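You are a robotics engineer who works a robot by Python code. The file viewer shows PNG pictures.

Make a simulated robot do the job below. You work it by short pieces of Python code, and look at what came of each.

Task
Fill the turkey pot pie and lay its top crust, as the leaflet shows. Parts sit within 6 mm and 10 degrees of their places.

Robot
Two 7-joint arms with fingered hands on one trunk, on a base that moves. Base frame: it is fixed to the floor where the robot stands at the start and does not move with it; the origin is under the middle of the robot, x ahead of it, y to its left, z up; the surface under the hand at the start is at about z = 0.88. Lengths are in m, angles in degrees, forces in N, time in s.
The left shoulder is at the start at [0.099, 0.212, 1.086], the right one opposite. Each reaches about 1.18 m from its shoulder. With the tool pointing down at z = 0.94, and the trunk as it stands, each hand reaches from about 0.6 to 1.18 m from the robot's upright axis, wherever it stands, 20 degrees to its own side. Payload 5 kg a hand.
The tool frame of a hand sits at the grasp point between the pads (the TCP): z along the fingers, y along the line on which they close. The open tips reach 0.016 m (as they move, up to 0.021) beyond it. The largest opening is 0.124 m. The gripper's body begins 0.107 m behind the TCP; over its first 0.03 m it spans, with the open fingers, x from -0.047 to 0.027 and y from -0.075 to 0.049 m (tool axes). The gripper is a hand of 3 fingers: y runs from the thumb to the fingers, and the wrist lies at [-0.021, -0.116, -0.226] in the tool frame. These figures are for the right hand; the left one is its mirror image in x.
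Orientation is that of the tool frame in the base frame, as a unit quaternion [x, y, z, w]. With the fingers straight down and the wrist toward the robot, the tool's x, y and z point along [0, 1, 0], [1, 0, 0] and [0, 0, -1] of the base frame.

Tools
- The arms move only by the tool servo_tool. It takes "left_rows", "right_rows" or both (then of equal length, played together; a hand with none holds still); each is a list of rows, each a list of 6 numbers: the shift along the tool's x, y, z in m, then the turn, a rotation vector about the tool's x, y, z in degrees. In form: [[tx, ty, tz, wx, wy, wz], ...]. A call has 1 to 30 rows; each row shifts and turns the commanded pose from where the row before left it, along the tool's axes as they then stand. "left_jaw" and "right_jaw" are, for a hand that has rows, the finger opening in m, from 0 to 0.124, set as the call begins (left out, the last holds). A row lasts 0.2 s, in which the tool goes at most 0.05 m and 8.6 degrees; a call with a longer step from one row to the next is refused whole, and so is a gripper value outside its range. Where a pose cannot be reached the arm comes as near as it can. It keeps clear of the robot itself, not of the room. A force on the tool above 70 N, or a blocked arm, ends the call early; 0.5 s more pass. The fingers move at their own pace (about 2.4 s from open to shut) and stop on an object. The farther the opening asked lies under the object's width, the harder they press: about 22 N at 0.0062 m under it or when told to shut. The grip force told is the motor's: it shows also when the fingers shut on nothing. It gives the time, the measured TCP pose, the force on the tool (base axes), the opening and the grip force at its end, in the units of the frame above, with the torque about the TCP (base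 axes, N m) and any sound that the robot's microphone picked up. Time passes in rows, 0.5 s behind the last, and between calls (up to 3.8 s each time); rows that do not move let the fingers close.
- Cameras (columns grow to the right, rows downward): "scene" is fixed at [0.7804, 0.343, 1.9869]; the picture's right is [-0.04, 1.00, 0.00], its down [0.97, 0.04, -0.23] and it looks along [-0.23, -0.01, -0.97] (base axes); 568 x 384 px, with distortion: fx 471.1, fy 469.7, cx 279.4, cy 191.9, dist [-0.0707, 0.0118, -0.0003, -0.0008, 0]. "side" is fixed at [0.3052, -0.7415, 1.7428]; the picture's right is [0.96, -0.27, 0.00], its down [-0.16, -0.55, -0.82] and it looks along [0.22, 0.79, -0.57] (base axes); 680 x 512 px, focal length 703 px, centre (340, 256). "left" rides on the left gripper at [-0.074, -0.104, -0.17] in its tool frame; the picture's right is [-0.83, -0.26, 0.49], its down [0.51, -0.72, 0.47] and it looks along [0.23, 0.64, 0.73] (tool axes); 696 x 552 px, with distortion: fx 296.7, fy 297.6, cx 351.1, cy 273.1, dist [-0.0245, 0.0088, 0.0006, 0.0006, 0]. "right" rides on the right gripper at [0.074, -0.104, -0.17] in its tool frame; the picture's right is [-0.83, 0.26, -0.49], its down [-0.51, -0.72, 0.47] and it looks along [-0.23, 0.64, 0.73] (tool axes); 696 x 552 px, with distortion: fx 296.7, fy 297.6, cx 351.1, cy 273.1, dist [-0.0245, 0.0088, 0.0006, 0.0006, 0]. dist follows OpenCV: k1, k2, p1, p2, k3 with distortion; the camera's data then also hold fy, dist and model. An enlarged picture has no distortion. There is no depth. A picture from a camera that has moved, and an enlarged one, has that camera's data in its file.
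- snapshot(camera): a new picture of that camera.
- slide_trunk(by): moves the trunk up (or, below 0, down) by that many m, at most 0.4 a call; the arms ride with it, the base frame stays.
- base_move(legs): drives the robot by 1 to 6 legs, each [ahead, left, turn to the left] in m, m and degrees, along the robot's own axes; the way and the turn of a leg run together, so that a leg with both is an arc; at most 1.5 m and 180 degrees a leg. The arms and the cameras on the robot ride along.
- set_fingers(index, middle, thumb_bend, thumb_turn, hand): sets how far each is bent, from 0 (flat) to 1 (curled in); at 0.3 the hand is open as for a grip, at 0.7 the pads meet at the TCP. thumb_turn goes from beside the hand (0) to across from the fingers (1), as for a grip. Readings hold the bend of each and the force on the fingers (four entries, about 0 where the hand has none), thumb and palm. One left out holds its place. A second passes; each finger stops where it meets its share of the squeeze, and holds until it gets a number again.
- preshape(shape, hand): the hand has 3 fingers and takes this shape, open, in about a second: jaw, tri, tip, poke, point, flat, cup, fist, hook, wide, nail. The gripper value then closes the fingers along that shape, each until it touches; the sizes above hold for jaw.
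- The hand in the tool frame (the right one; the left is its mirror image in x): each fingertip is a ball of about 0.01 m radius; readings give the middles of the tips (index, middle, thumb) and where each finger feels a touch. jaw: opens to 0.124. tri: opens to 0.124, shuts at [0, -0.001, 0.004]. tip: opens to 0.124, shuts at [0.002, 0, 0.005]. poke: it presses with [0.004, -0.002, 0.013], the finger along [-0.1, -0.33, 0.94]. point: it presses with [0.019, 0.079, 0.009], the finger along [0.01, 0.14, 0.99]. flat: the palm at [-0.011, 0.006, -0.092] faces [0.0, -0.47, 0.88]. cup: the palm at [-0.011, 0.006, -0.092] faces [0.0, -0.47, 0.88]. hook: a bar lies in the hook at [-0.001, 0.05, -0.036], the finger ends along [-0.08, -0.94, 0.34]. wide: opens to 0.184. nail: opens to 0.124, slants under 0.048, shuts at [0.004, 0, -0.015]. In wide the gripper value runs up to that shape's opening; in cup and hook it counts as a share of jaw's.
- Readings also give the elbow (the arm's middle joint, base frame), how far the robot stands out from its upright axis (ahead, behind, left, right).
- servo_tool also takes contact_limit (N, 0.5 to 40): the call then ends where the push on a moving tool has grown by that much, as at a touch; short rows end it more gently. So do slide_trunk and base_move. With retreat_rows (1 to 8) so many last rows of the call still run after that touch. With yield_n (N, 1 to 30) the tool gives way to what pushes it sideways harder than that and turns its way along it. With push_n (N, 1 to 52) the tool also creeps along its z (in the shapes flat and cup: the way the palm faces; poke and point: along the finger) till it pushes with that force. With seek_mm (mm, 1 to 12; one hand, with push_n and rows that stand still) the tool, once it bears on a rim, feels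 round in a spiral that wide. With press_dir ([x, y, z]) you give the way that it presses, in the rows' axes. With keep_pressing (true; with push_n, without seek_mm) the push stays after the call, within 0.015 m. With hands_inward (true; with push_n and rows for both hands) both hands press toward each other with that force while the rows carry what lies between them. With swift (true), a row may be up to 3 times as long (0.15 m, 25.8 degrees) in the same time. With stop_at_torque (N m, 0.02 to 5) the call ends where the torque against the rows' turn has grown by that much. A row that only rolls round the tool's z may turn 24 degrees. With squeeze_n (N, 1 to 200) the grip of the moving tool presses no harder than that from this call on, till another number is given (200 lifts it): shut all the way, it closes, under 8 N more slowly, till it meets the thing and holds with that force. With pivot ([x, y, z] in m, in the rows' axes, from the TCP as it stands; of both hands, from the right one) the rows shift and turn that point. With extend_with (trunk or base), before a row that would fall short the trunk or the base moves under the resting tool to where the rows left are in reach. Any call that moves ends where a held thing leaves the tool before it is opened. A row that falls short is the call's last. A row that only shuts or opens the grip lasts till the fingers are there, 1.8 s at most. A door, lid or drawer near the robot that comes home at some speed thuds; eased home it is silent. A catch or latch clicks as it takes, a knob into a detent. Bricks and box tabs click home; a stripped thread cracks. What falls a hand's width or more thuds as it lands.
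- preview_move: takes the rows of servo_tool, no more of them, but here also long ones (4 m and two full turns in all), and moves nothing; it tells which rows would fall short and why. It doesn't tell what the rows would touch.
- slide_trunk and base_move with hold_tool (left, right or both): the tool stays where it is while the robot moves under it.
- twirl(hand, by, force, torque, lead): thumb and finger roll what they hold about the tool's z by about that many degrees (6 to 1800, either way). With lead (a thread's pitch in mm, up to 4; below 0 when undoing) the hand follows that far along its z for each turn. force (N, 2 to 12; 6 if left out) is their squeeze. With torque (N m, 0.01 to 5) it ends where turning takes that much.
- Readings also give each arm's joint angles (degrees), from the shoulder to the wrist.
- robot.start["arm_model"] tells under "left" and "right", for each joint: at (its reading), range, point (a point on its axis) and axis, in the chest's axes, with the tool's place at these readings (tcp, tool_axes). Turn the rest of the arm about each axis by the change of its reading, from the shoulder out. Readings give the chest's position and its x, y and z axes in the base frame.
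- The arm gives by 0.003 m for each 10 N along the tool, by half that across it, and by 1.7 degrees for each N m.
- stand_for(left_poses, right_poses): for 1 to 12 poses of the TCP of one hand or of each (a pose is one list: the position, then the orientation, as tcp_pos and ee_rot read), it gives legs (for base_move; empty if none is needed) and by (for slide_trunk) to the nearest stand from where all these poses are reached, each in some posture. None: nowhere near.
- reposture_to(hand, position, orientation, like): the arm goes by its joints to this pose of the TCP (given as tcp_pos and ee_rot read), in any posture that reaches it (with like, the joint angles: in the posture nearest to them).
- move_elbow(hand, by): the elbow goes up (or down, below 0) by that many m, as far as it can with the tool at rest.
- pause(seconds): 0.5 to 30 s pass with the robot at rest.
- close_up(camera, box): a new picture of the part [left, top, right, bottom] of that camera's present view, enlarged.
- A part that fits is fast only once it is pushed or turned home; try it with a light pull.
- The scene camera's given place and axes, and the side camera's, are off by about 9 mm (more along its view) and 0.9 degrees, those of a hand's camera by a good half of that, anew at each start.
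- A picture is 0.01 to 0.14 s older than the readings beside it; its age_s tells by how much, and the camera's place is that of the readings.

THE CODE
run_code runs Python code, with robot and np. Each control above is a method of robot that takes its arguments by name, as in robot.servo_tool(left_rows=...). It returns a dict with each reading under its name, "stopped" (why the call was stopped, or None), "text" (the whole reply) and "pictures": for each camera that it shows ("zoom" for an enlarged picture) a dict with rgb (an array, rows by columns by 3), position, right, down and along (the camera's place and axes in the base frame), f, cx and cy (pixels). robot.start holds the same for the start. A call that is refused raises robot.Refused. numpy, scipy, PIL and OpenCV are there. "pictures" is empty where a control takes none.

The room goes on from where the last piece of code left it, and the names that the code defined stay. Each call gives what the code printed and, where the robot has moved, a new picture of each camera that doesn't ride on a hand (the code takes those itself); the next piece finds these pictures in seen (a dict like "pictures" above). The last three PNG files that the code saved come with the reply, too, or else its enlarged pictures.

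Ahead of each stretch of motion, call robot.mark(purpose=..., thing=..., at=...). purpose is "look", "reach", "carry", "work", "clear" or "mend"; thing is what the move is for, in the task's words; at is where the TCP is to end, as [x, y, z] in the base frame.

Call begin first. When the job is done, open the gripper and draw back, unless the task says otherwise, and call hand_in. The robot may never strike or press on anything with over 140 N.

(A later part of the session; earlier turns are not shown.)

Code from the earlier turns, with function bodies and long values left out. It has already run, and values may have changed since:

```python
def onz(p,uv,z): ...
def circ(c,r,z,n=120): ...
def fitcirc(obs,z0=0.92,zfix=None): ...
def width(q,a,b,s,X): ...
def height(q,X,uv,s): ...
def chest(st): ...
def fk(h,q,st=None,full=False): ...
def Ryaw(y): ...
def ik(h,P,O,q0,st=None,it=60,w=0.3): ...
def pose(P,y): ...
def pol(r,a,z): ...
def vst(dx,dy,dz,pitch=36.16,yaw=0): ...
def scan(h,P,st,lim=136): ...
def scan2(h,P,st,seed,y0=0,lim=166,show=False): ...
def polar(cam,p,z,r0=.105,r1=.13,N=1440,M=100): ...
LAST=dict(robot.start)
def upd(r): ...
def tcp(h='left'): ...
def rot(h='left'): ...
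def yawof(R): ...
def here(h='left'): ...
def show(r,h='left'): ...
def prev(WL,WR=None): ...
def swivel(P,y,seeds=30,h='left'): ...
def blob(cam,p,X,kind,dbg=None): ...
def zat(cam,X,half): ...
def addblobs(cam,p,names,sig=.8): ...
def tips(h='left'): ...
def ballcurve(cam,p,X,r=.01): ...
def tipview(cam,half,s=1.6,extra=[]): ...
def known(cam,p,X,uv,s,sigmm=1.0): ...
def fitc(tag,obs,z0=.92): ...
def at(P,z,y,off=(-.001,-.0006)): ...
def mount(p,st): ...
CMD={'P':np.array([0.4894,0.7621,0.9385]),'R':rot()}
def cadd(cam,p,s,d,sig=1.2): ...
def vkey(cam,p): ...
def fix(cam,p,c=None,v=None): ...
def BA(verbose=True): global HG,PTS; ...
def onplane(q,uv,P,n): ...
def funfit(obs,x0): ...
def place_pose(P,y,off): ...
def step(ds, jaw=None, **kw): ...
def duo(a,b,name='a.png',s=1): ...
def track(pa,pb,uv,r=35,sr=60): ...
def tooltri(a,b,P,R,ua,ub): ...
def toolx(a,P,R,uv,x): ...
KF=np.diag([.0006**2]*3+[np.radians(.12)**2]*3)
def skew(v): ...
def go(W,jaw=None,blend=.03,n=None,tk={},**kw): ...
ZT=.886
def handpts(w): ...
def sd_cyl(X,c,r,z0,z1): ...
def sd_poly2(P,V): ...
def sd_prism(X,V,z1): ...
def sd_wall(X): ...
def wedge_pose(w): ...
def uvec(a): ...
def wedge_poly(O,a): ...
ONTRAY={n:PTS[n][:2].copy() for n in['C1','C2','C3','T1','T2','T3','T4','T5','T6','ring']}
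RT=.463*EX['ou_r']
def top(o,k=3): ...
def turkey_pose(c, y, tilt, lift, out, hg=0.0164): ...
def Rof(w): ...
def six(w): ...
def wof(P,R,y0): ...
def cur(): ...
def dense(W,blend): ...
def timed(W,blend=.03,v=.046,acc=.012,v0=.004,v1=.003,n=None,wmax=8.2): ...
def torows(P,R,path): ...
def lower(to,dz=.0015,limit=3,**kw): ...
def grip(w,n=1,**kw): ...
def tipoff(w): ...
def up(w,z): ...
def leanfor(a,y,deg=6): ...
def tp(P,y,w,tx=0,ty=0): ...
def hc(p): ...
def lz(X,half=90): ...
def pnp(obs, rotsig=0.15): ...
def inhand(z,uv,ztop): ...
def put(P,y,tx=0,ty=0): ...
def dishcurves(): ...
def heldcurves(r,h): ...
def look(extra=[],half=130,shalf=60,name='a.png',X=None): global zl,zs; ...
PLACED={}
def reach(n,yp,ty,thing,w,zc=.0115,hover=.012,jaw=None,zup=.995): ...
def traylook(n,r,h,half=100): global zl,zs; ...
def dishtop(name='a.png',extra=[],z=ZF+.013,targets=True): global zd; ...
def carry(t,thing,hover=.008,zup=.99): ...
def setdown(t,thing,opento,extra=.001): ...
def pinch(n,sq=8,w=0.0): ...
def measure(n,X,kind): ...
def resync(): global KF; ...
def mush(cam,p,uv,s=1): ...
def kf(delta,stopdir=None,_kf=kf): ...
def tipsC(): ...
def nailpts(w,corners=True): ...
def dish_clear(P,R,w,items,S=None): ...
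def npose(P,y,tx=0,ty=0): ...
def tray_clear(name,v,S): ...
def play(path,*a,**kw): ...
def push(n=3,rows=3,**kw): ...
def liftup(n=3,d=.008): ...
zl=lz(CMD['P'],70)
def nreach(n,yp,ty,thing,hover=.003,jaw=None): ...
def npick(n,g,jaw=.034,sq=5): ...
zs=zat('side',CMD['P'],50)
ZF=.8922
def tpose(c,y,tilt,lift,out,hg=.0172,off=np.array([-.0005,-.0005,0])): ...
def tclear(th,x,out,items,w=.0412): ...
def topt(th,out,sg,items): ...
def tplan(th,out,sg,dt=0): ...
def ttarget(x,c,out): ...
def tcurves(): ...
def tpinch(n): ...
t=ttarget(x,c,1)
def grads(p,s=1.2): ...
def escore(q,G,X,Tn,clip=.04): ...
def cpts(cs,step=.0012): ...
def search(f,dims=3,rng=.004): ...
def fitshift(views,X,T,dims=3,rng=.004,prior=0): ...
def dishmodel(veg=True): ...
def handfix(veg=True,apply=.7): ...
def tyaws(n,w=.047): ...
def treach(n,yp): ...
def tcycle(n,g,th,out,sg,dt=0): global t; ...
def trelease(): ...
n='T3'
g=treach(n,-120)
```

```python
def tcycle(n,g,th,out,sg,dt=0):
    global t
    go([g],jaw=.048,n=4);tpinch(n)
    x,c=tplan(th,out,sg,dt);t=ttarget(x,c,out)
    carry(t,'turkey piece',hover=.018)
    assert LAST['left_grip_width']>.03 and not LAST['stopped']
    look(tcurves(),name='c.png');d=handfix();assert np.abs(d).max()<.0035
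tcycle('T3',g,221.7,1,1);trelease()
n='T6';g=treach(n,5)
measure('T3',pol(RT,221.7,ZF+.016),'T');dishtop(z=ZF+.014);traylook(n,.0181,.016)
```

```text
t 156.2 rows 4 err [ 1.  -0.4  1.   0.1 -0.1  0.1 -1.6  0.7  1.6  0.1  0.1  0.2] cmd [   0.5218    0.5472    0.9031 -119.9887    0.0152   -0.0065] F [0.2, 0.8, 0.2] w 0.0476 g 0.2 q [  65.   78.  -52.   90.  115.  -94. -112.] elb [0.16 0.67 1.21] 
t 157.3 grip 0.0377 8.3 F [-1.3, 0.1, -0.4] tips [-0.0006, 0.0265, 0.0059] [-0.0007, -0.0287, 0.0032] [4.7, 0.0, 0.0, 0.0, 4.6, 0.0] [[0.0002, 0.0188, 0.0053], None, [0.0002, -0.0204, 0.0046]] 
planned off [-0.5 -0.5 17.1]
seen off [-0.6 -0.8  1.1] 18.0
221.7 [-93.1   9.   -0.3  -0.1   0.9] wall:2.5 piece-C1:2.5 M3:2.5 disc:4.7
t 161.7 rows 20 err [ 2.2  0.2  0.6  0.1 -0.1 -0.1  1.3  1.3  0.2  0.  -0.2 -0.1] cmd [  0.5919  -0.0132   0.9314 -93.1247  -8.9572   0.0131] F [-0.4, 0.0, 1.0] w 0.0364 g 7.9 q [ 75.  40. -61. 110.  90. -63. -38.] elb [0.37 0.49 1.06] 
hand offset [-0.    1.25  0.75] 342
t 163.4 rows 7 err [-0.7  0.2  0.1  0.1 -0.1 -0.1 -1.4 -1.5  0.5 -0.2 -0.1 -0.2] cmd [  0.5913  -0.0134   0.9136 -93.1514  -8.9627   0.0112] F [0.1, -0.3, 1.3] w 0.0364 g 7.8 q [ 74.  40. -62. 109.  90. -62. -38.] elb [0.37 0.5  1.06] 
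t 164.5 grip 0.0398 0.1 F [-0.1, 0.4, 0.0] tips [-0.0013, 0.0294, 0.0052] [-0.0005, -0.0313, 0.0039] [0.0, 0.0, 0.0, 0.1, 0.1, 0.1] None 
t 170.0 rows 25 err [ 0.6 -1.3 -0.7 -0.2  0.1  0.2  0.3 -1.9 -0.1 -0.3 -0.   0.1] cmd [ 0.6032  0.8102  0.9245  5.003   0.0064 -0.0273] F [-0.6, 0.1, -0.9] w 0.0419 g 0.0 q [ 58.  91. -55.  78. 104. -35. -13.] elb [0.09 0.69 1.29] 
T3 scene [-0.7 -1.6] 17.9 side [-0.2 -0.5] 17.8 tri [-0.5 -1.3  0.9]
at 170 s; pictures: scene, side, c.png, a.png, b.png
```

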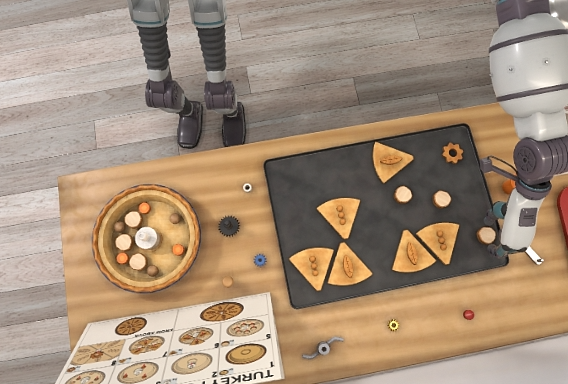

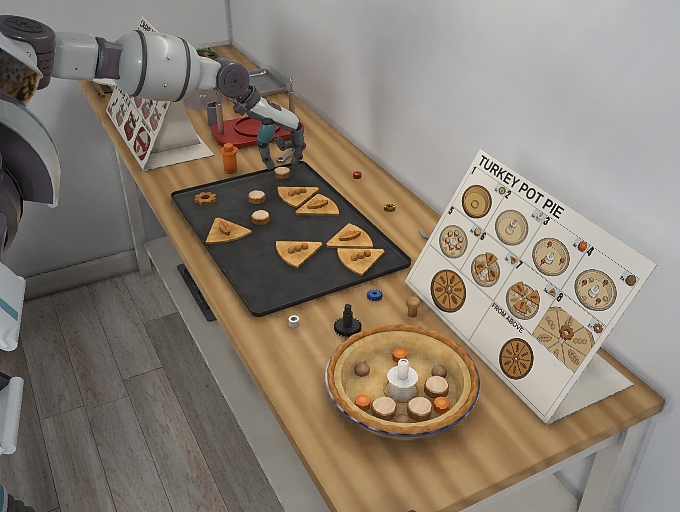

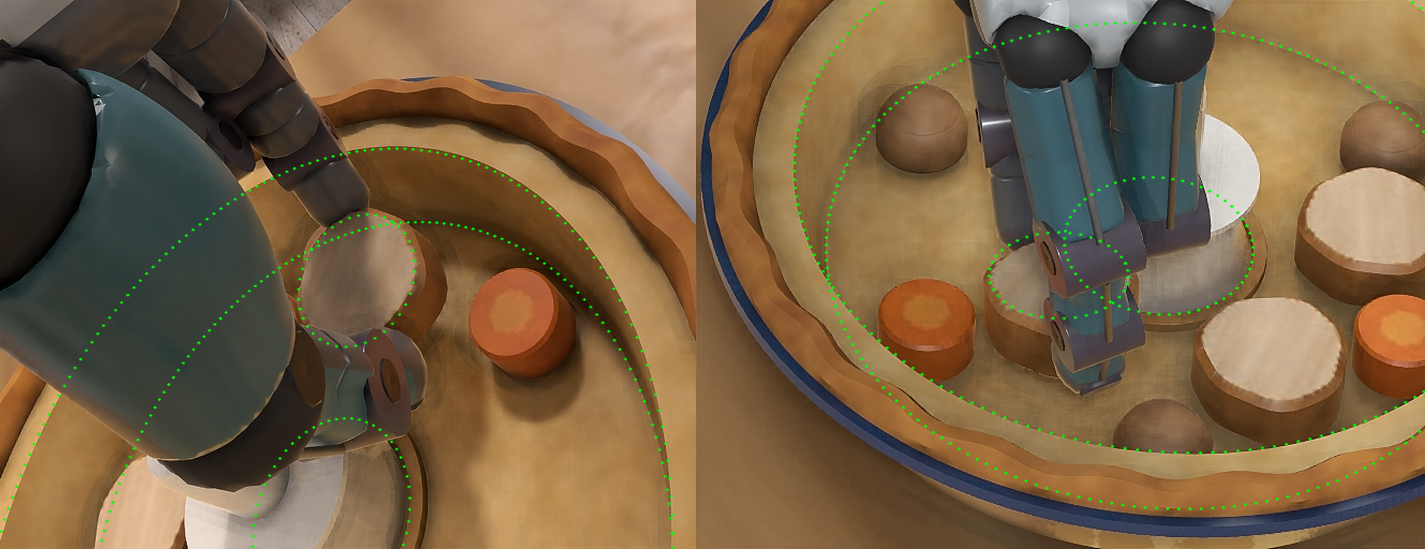

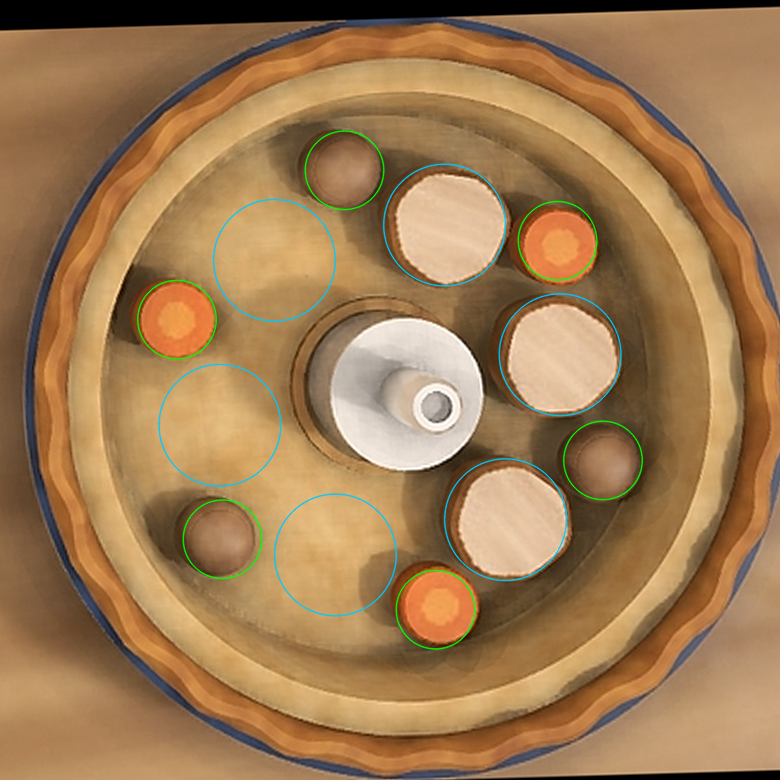

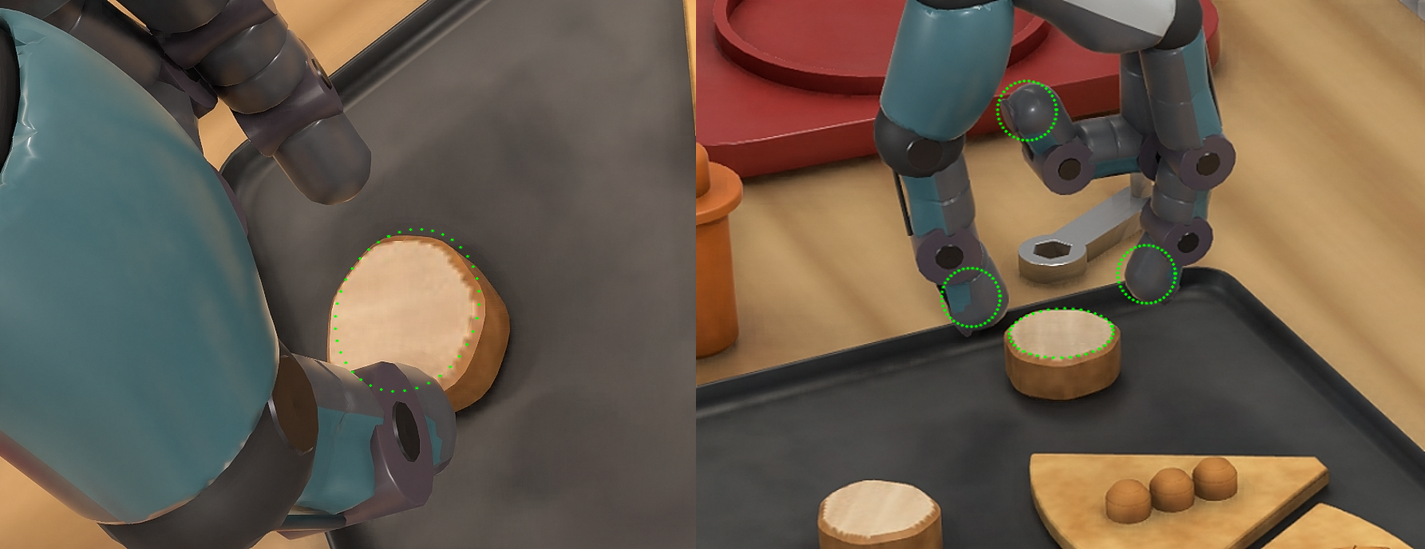

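```python
Y=onz(fix('left',zl),(403,317),HG['T'])[0];print((Y[:2]-ONTRAY['T6'])*1000);ONTRAY['T6']=ONTRAY['T6']+.8*(Y[:2]-ONTRAY['T6'])
g=tp(np.r_[ONTRAY['T6'],ZT+.0125],5,.04)
tcycle('T6',g,161.7,-1,1)
```

```text
[-2.09355403  0.86760422]
t 171.1 rows 4 err [ 0.3  0.2 -2.1 -0.1  0.1  0.2 -1.1  0.  -0.  -0.3 -0.   0.1] cmd [ 0.6012  0.8112  0.9025  5.0147  0.006  -0.0219] F [0.5, 0.3, -0.3] w 0.0463 g 0.0 q [ 57.  90. -56.  77. 105. -33. -15.] elb [0.09 0.69 1.28] 
t 172.4 grip 0.0359 8.0 F [-0.2, -0.3, -0.9] tips [-0.0008, 0.0256, 0.0046] [0.0013, -0.029, 0.0033] [7.3, 0.1, 0.1, 0.1, 7.4, 0.0] [[-0.0008, 0.0188, 0.0045], None, [-0.0008, -0.0213, 0.0033]] 
planned off [-0.6 -0.3 16.5]
seen off [0.  0.1 0.5] 17.9
161.7 [24.5  4.9  0.  -0.1  0.5] wall:2.5 C1:2.5 disc:3.5 piece-M2:3.8
t 177.7 rows 24 err [-0.8 -2.8 -1.6  0.1  0.2 -0.3 -3.2 -2.1 -0.5  0.1  0.  -0.3] cmd [ 0.581   0.043   0.9284 24.4223  4.9119  0.0234] F [0.1, 0.5, 0.4] w 0.0359 g 7.3 q [  93.   36.  -87.  126.   42. -104.  109.] elb [0.45 0.46 1.15] 
hand offset [-1.75 -4.   -1.  ] 467
Traceback (most recent call last):
  File "code78", line 4, in <module>
    tcycle('T6',g,161.7,-1,1)
    ~~~~~~^^^^^^^^^^^^^^^^^^^
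  File "code77", line 8, in tcycle
    look(tcurves(),name='c.png');d=handfix();assert np.abs(d).max()<.0035
                                                    ^^^^^^^^^^^^^^^^^^^^^
AssertionError
at 178 s; pictures: scene, side, c.png
```

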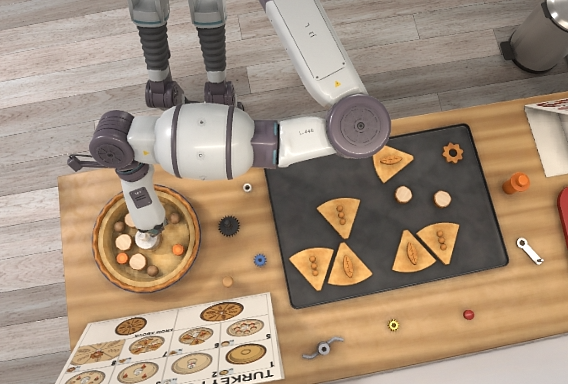

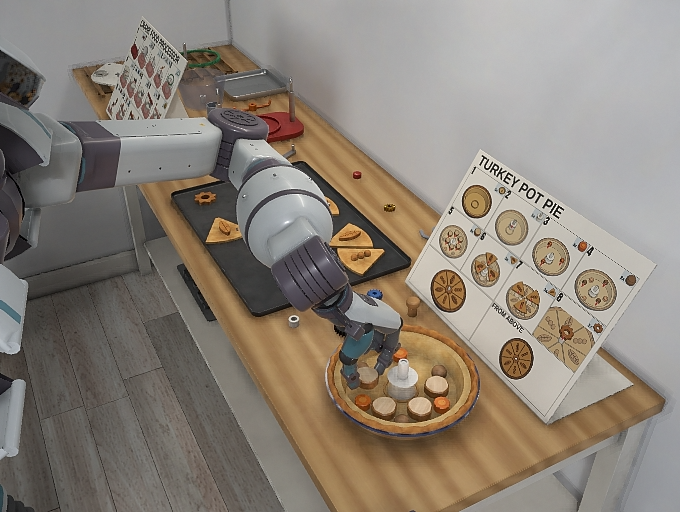

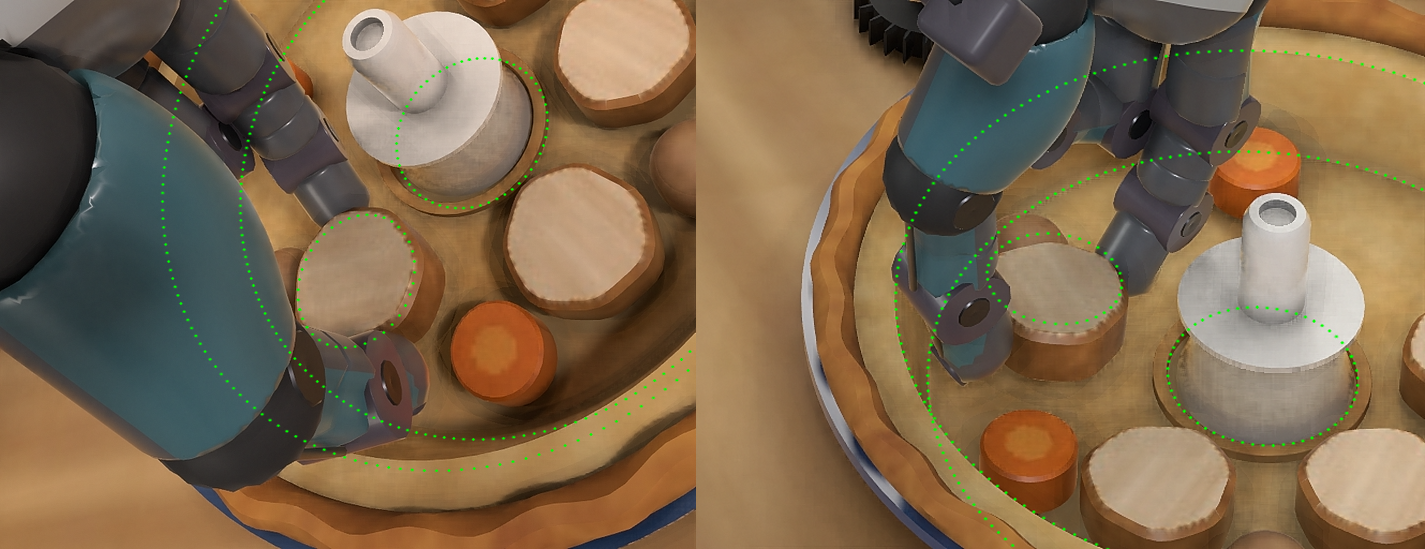

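```python
go([up(t,t[2]+.012)],n=3)
look(tcurves(),name='c.png');d=handfix(apply=.9)
if np.abs(d).max()<.0025:
    trelease()
    n='T4';g=treach(n,-25)
    measure('T6',pol(RT,161.7,ZF+.016),'T');dishtop(z=ZF+.014);traylook(n,.0181,.016)
```

```text
t 178.6 rows 3 err [ 1.2  2.2 -0.   0.1  0.2 -0.3 -0.1  1.8  0.2  0.   0.  -0.4] cmd [ 0.5818  0.0438  0.9227 24.451   4.9205  0.0072] F [0.1, -0.7, 0.5] w 0.0359 g 7.9 q [  93.   36.  -87.  126.   42. -104.  109.] elb [0.44 0.46 1.15] 
hand offset [-0.5  -0.5   0.25] 491
t 180.1 rows 5 err [ 2.3  3.3 -0.5  0.1  0.2  0.2  1.2  4.2  1.1  0.   0.   0.2] cmd [ 0.5821  0.0441  0.911  24.493   4.9198  0.007 ] F [0.6, -0.9, 0.1] w 0.0359 g 7.9 q [  92.   36.  -88.  125.   41. -103.  109.] elb [0.44 0.47 1.15] 
t 181.2 grip 0.0399 0.1 F [0.3, 0.2, 0.0] tips [-0.0011, 0.0285, 0.0047] [-0.0005, -0.0313, 0.0029] [0.0, 0.0, 0.1, 0.0, 0.1, 0.0] None 
t 185.7 rows 20 err [ 0.4  1.6 -1.9  0.1  0.3  0.2 -0.7  2.1 -0.1  0.1  0.2  0.2] cmd [  0.5112   0.6157   0.9246 -24.99     0.0188  -0.0151] F [-0.4, 0.1, 0.0] w 0.0417 g 0.1 q [ 96. 101. -94. 106. 107. -36. -32.] elb [0.   0.69 1.3 ] 
T6 scene [3.3 2.8] 17.9 side [3.7 3.8] 17.8 tri [3.4 3.1 0.8]
at 186 s; pictures: scene, side, c.png, a.png, b.png
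```

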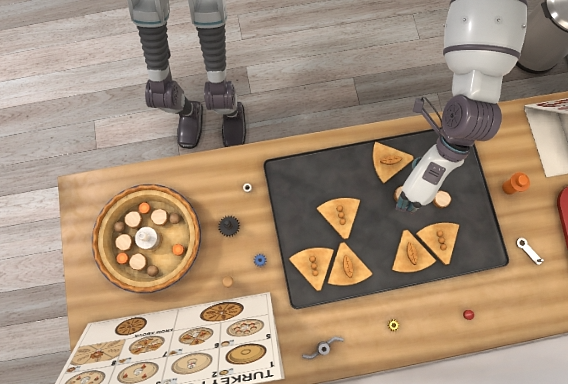

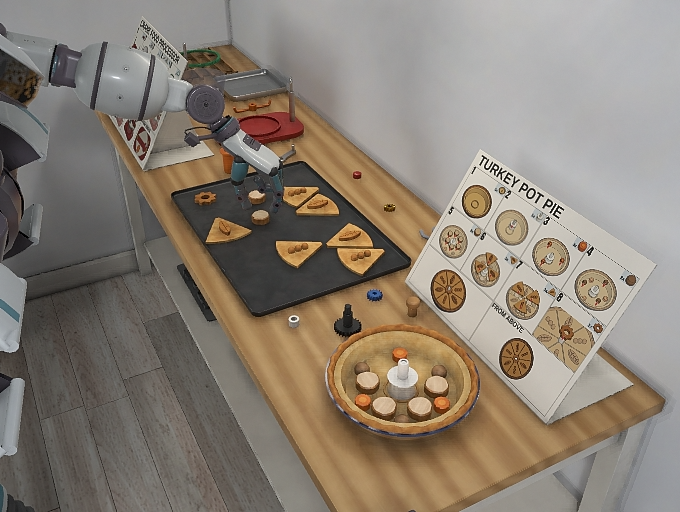

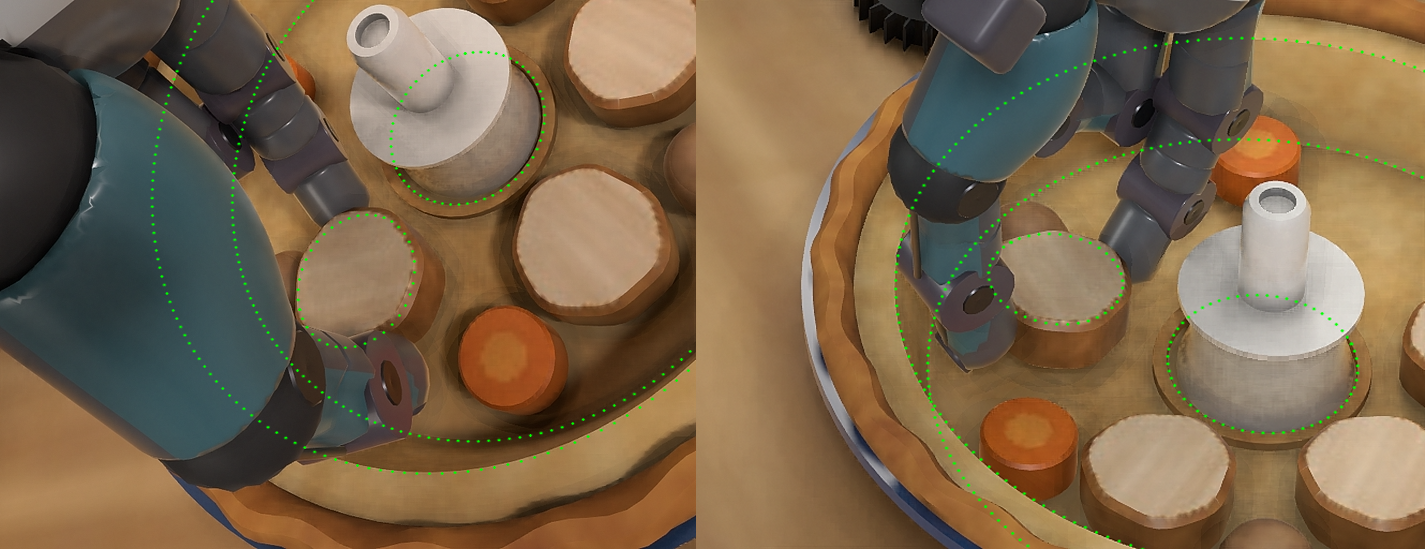

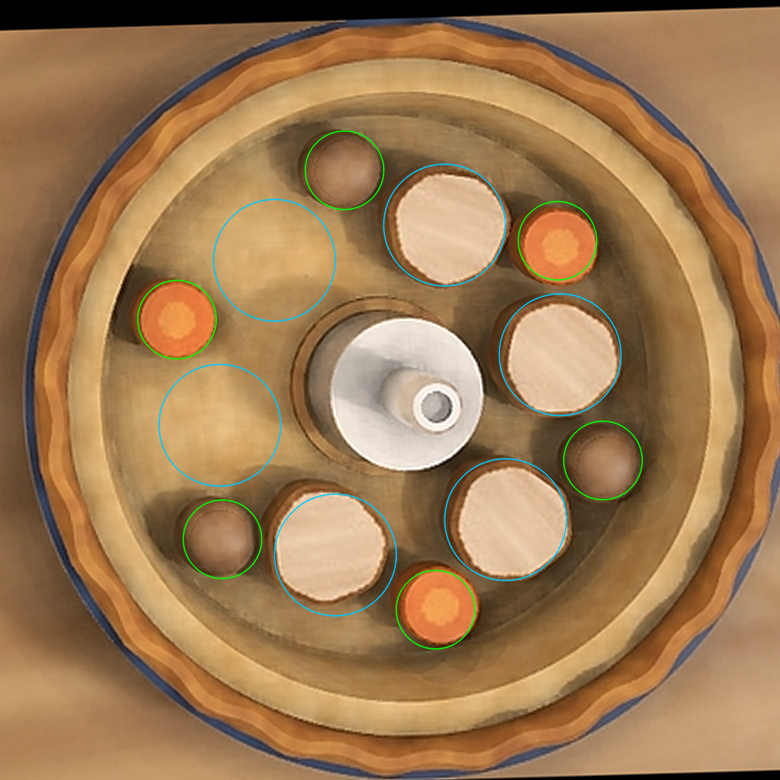

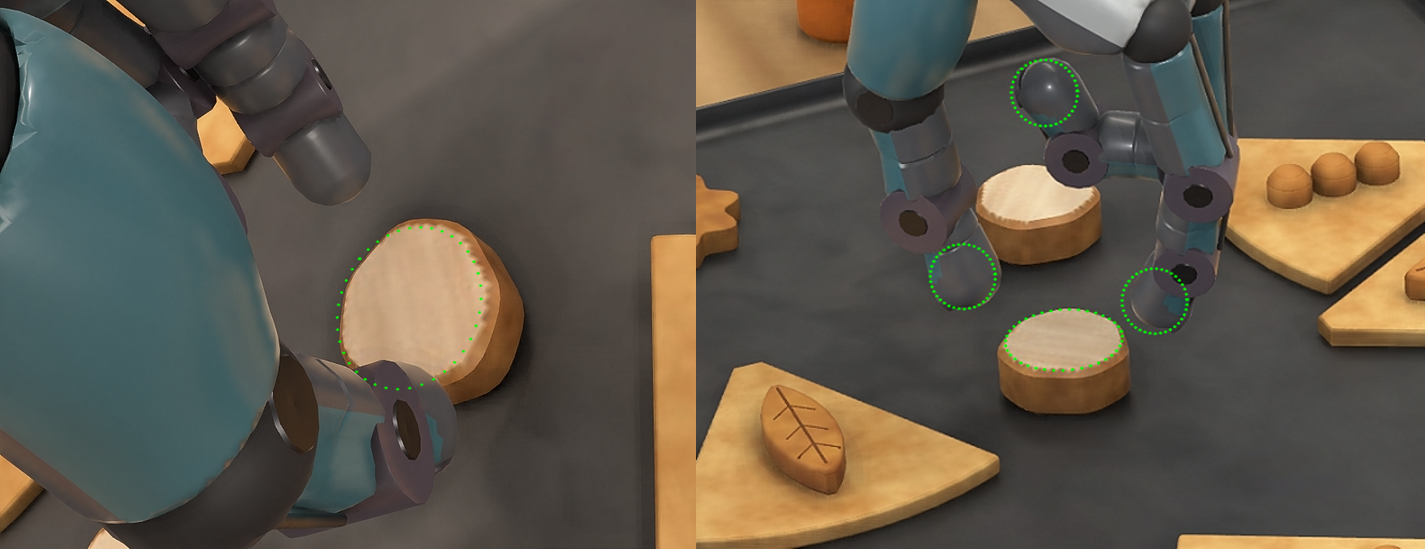

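```python
CMD['P']=CMD['P']+[.0002,.0012,0];KF[:3,:3]+=np.eye(3)*.0005**2
def tcycle(n,g,th,out,sg,dt=0):
    global t
    go([g],jaw=.048,n=4);tpinch(n)
    x,c=tplan(th,out,sg,dt);t=ttarget(x,c,out)
    carry(t,'turkey piece',hover=.018)
    assert LAST['left_grip_width']>.03 and not LAST['stopped']
    look(tcurves(),name='c.png');d=handfix(apply=0);assert np.abs(d).max()<.005
tcycle('T4',g,41.7,1,-1,dt=-1.0)
lower(up(t,t[2]+.0002),dz=.003,limit=2.2)
look(tcurves(),name='a.png');d=handfix(apply=0)
```

```text
t 186.8 rows 4 err [ 1.  -1.   0.2  0.1  0.3  0.2  0.3 -0.8  1.5 -0.1  0.2  0.2] cmd [  0.5114   0.6152   0.9031 -24.9916   0.0242  -0.0064] F [0.2, -0.6, -0.7] w 0.0456 g 0.1 q [ 94. 100. -95. 106. 107. -34. -32.] elb [0.01 0.69 1.3 ] 
t 188.1 grip 0.0366 8.5 F [0.7, -0.4, -0.4] tips [-0.0017, 0.0264, 0.0046] [0.0, -0.0289, 0.0035] [6.8, 0.0, 0.0, 0.0, 6.8, 0.0] [[-0.0022, 0.0189, 0.0048], None, [0.0, -0.0212, 0.0049]] 
planned off [-0.4 -0.7 17.1]
seen off [-0.9 -0.8  1.1] 17.7
41.7 [-3.3  9.  -0.2 -1.   0.5] M1:1.9 wall:2.3 piece-M1:2.8 disc:4.1
t 192.5 rows 20 err [ 2.   1.2 -1.   0.2 -0.  -0.2  1.7  0.5 -0.7  0.  -0.2 -0.2] cmd [ 0.6769  0.0616  0.9307 -3.2518 -9.001   0.0162] F [0.1, 0.1, -0.1] w 0.0364 g 7.9 q [ 93.  44. -88. 122.  26. -78.  81.] elb [0.41 0.52 1.16] 
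hand offset [-0.75 -1.5   0.25] 450
t 194.4 rows 6 err [ 1.  -1.1 -2.   0.2 -0.  -0.2  1.3 -0.6 -1.   0.  -0.2 -0.2] cmd [ 0.6766  0.0613  0.9133 -3.2637 -9.0033  0.0101] F [-1.1, -0.5, 0.3] w 0.0365 g 8.4 q [ 91.  44. -88. 121.  25. -77.  81.] elb [0.4  0.52 1.15] STOP stopped in row 6 (left hand): the force on the tool changed 
hand offset [-0.5  -1.25  0.75] 440
at 194 s; pictures: scene, side, c.png, a.png
```

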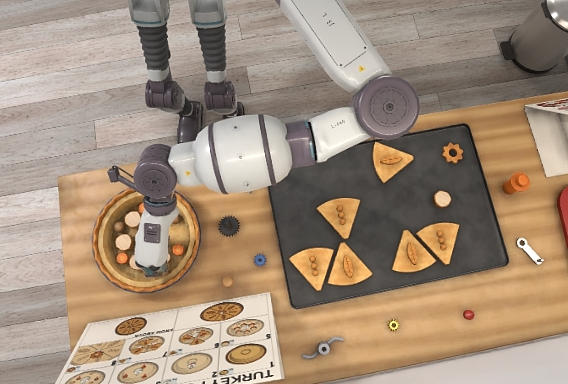

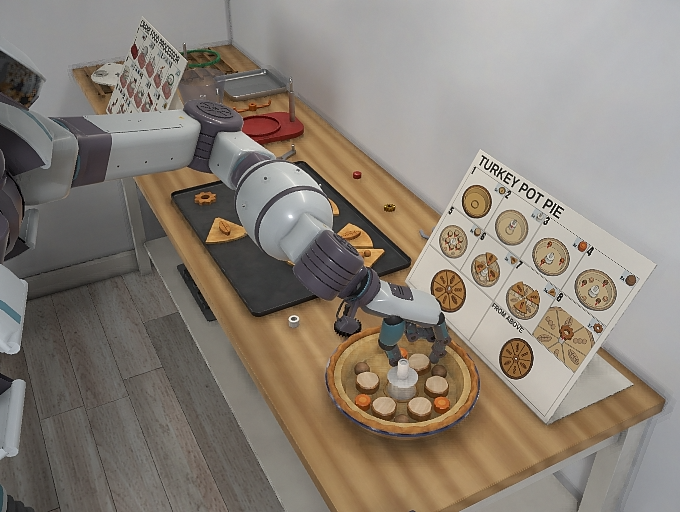

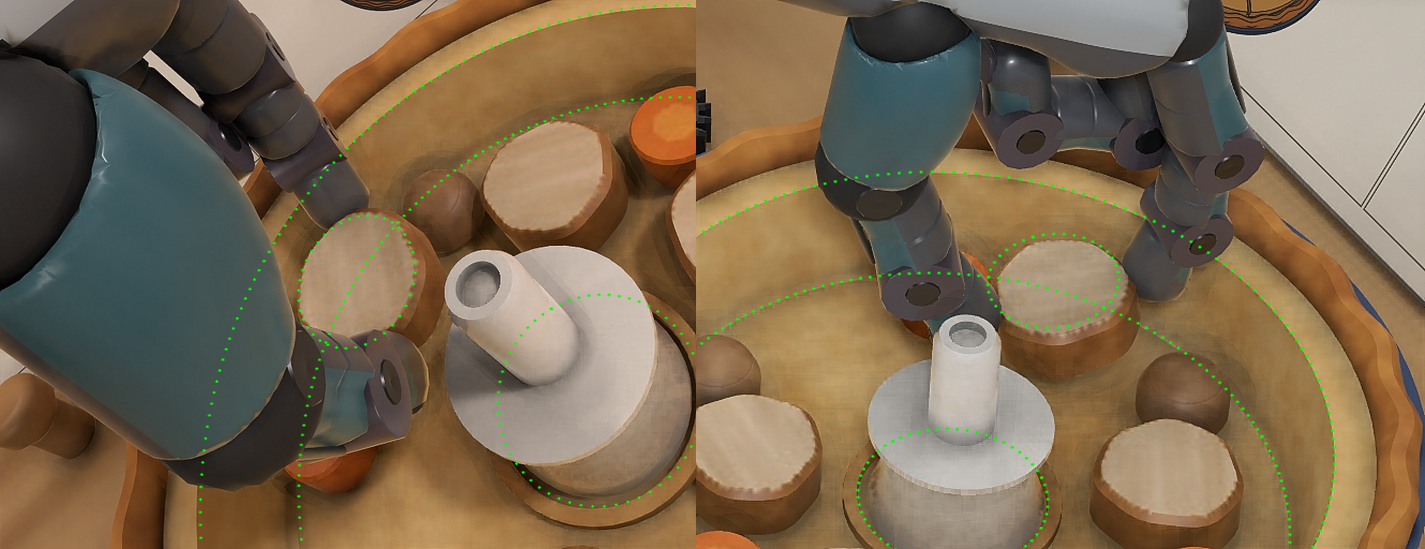

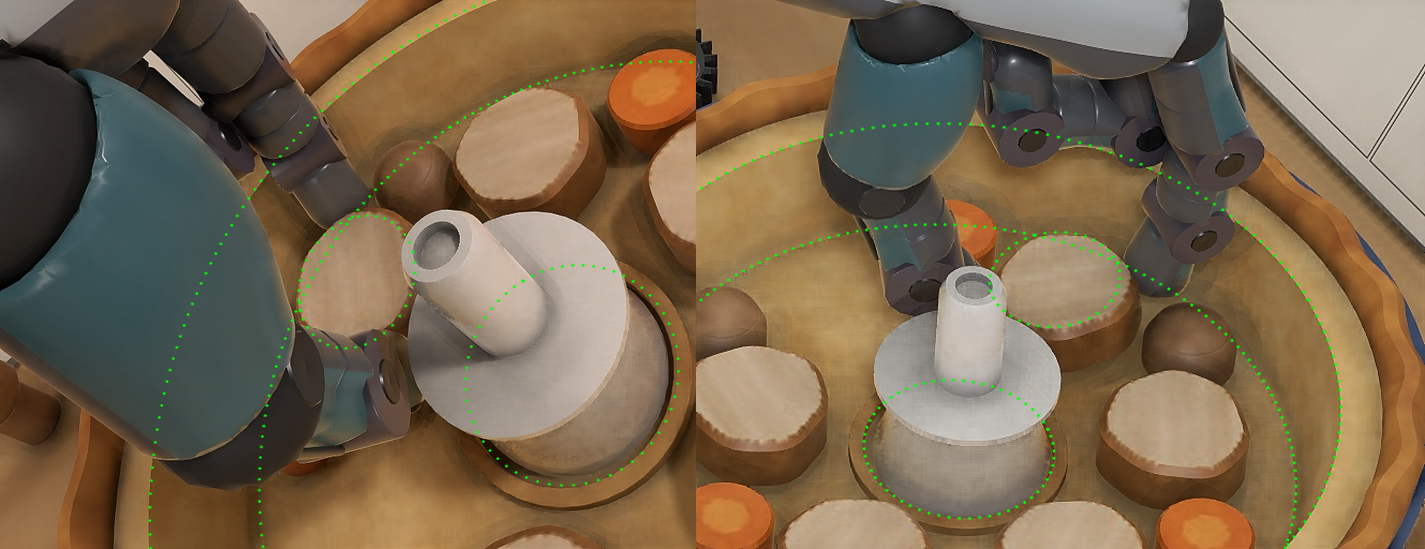

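```python
c=cur();c[:3]+=[-.002,.0008,.0003];go([c],n=2)
robot.mark(purpose='clear',thing='turkey piece',at=list(map(float,up(t,.97)[:3])))
grip(.0415)
c6=np.r_[PLACED['T6']+[.0002,.0003],0]
P,R=tpose(c6,26,4,.0005,-1,hg=.0175);w6=wof(P,R,26);it={k:v for k,v in PLACED.items() if k!='T6'};print(top(dish_clear(P,R,.044,it),5))
robot.mark(purpose='mend',thing='turkey piece',at=list(map(float,w6[:3])))
go([up(cur(),.985),up(w6,.985),up(w6,w6[2]+.024)],blend=[.012,.012])
measure('T4',pol(RT,41.7,ZF+.016),'T');dishtop(z=ZF+.014)
look([circ(c6,.0181,ZF+.0165,40)],name='c.png');handfix(apply=0)
```

```text
t 195.2 rows 2 err [ 1.  -1.  -0.3  0.2 -0.2 -0.2  0.1 -0.5  0.9  0.1 -0.2 -0.3] cmd [ 0.6747  0.0619  0.9138 -3.2785 -9.0168  0.0194] F [-0.2, -0.5, -0.4] w 0.0365 g 8.4 q [ 91.  44. -88. 122.  24. -77.  81.] elb [0.41 0.52 1.15] 
t 196.3 grip 0.0404 0.1 F [-0.2, 0.5, 0.7] tips [-0.001, 0.0291, 0.0055] [0.0005, -0.0311, 0.0029] [0.0, 0.0, 0.0, 0.2, 0.1, 0.0] None 
wall:2.8 C1:3.0 disc:5.6 body:7.6 M2:12.6
t 198.9 rows 11 err [ 0.6  2.   0.4  0.3  0.3 -0.  -0.4  2.6  1.7  0.2  0.  -0. ] cmd [ 0.5839  0.0463  0.9359 25.9966  4.0089  0.0178] F [0.5, 0.1, -0.1] w 0.0421 g 0.1 q [  96.   36.  -89.  126.   44. -104.  112.] elb [0.45 0.46 1.17] 
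T4 scene [-0.8 -1.3] 17.9 side [-5.  -1.4] 19.8 tri [-2.7 -0.9 -1.3]
hand offset [-1.25  0.75  2.  ] 520
at 199 s; pictures: scene, side, a.png, c.png
```

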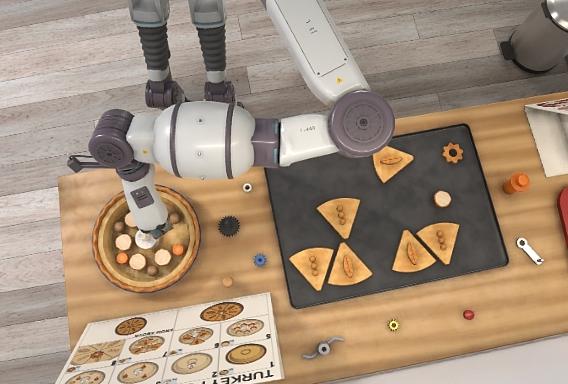

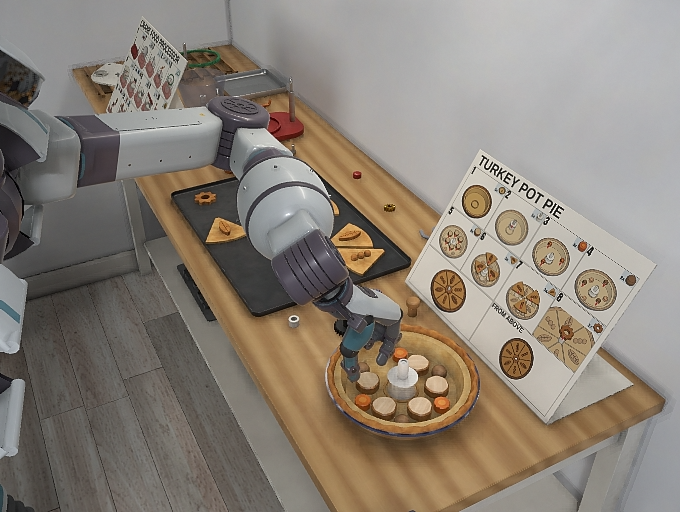

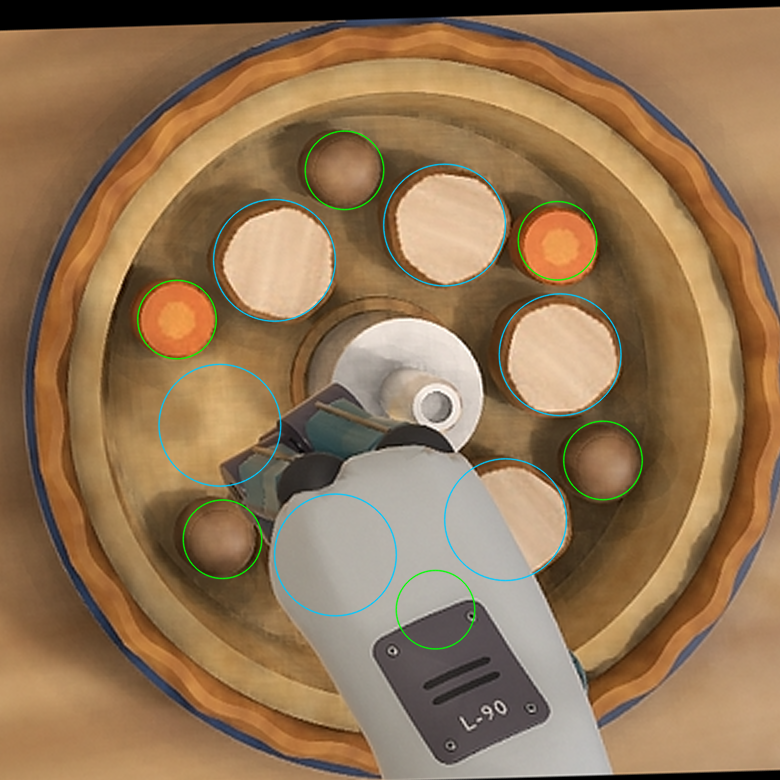

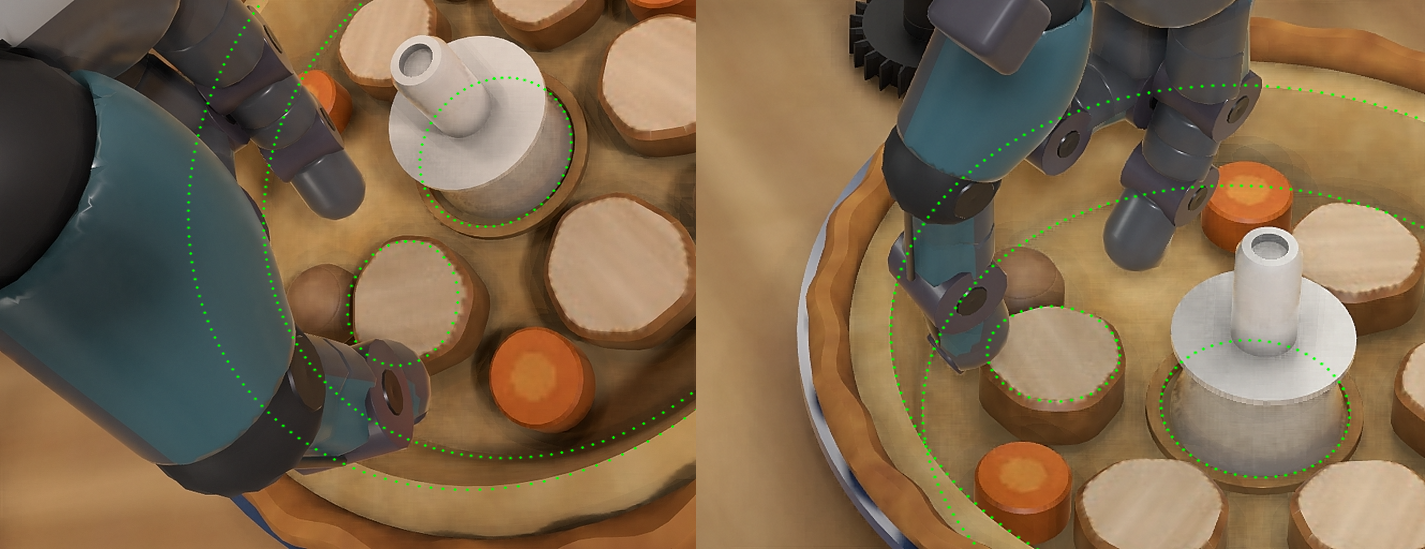

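```python
r=lower(w6+[-.0003,-.0008,0,0,0,0],dz=.004,limit=2.5,jaw=.0455)
assert not r['stopped']
grip(0.0,squeeze_n=5)
look([circ(pol(RT,161.7,0),.0181,ZF+.0165,40)],name='c.png')
uv,R,Y=blob('side',zs,np.r_[c6[:2],ZF+.0167],'T');print(np.round((Y-pol(RT,161.7,Y[2]))*1000,1),R)
```

```text
t 200.7 rows 7 err [ 1.3 -0.6  0.3  0.2  0.1  0.1 -0.4  1.1  0.3  0.2  0.  -0.1] cmd [ 0.5836  0.0451  0.9116 26.0018  4.0007  0.0117] F [-0.4, 0.5, 0.2] w 0.0449 g 0.0 q [  94.   36.  -90.  125.   41. -103.  112.] elb [0.45 0.46 1.16] 
t 202.0 grip 0.0338 5.0 F [-0.4, 0.5, -0.3] tips [-0.0009, 0.0252, 0.0046] [-0.0003, -0.0285, 0.0034] [4.3, 0.0, 0.0, 0.0, 4.1, 0.0] [[0.001, 0.0194, 0.0064], None, [-0.0013, -0.021, 0.0076]] 
[4.3 1.9 0. ] 0.016700377629814828
at 202 s; pictures: scene, side, c.png
```

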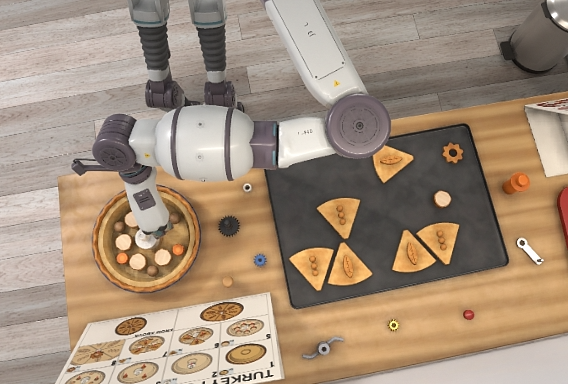

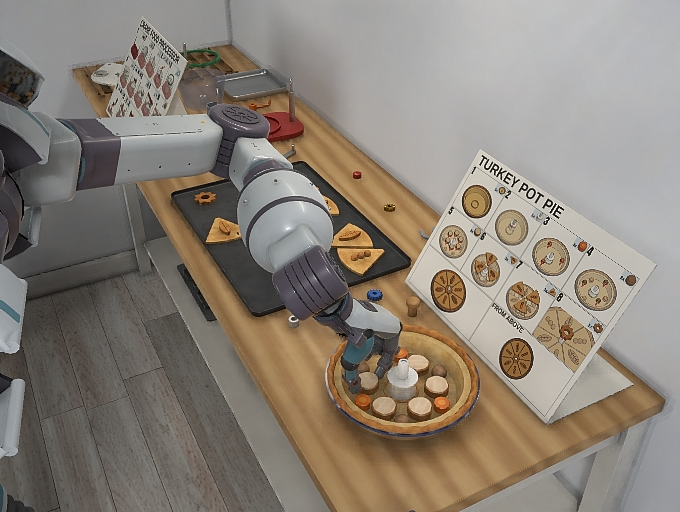

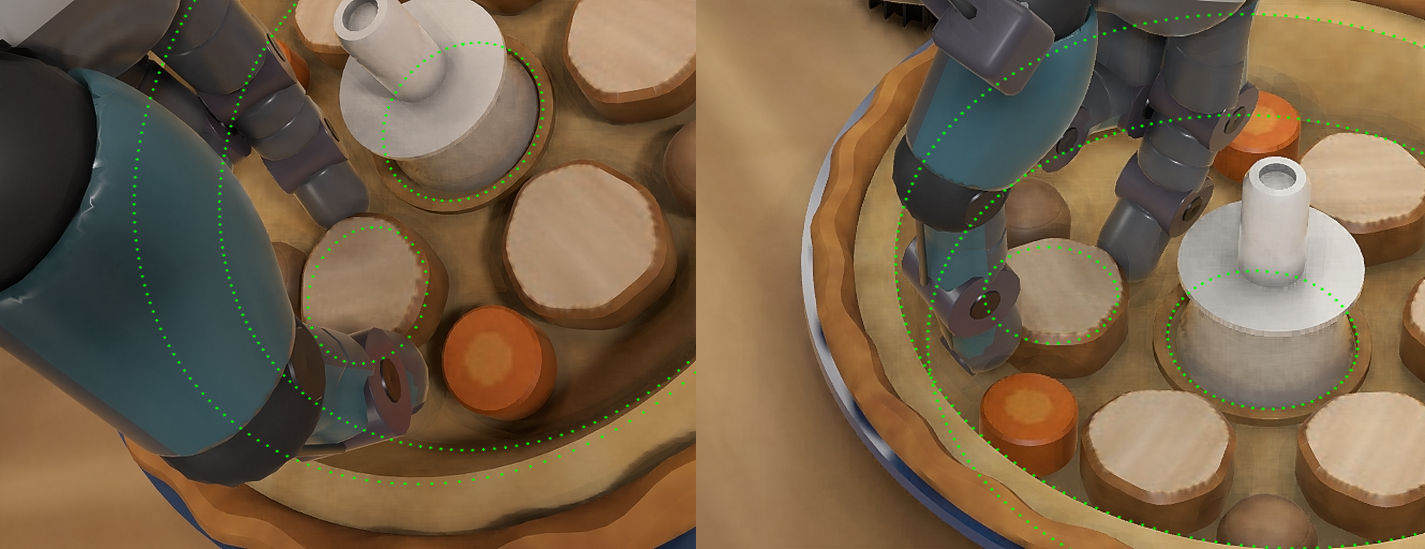

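```python
c=cur();c[:3]+=[-.0018,-.002,.0002];go([c],n=3,contact_limit=3)
robot.mark(purpose='clear',thing='turkey piece',at=list(map(float,up(c,.99)[:3])))
grip(.041)
n='T5';g=treach(n,-30)
measure('T6',pol(RT,161.7,ZF+.016),'T');dishtop(z=ZF+.014);traylook(n,.0181,.016)
```

```text
t 203.1 rows 3 err [-1.9  1.3  1.7  0.1  0.3  0.1 -2.   1.   2.7  0.1  0.  -0. ] cmd [ 0.5815  0.0433  0.9123 25.9967  4.0107  0.0225] F [0.8, 0.9, 1.7] w 0.033 g 5.3 q [  94.   36.  -90.  125.   42. -104.  112.] elb [0.45 0.46 1.16] 
t 204.6 grip 0.0405 0.0 F [-0.7, -0.2, 0.7] tips [-0.002, 0.0312, 0.0049] [0.0008, -0.033, 0.0035] [0.0, 0.1, 0.0, 0.0, 0.1, 0.0] None 
t 209.5 rows 22 err [-1.1 -0.2 -3.  -0.2  0.1  0.  -1.   0.7 -2.7 -0.2  0.2  0.1] cmd [  0.5191   0.7081   0.9237 -29.9848  -0.0208  -0.0515] F [0.1, 0.2, 0.2] w 0.0406 g 0.0 q [102.  99. -98.  91. 123. -45. -56.] elb [0.02 0.69 1.29] 
T6 scene [-0.5 -0.2] 17.9 side [-0.1  0.8] 17.8 tri [-0.4  0.   0.8]
at 210 s; pictures: scene, side, a.png, b.png
```

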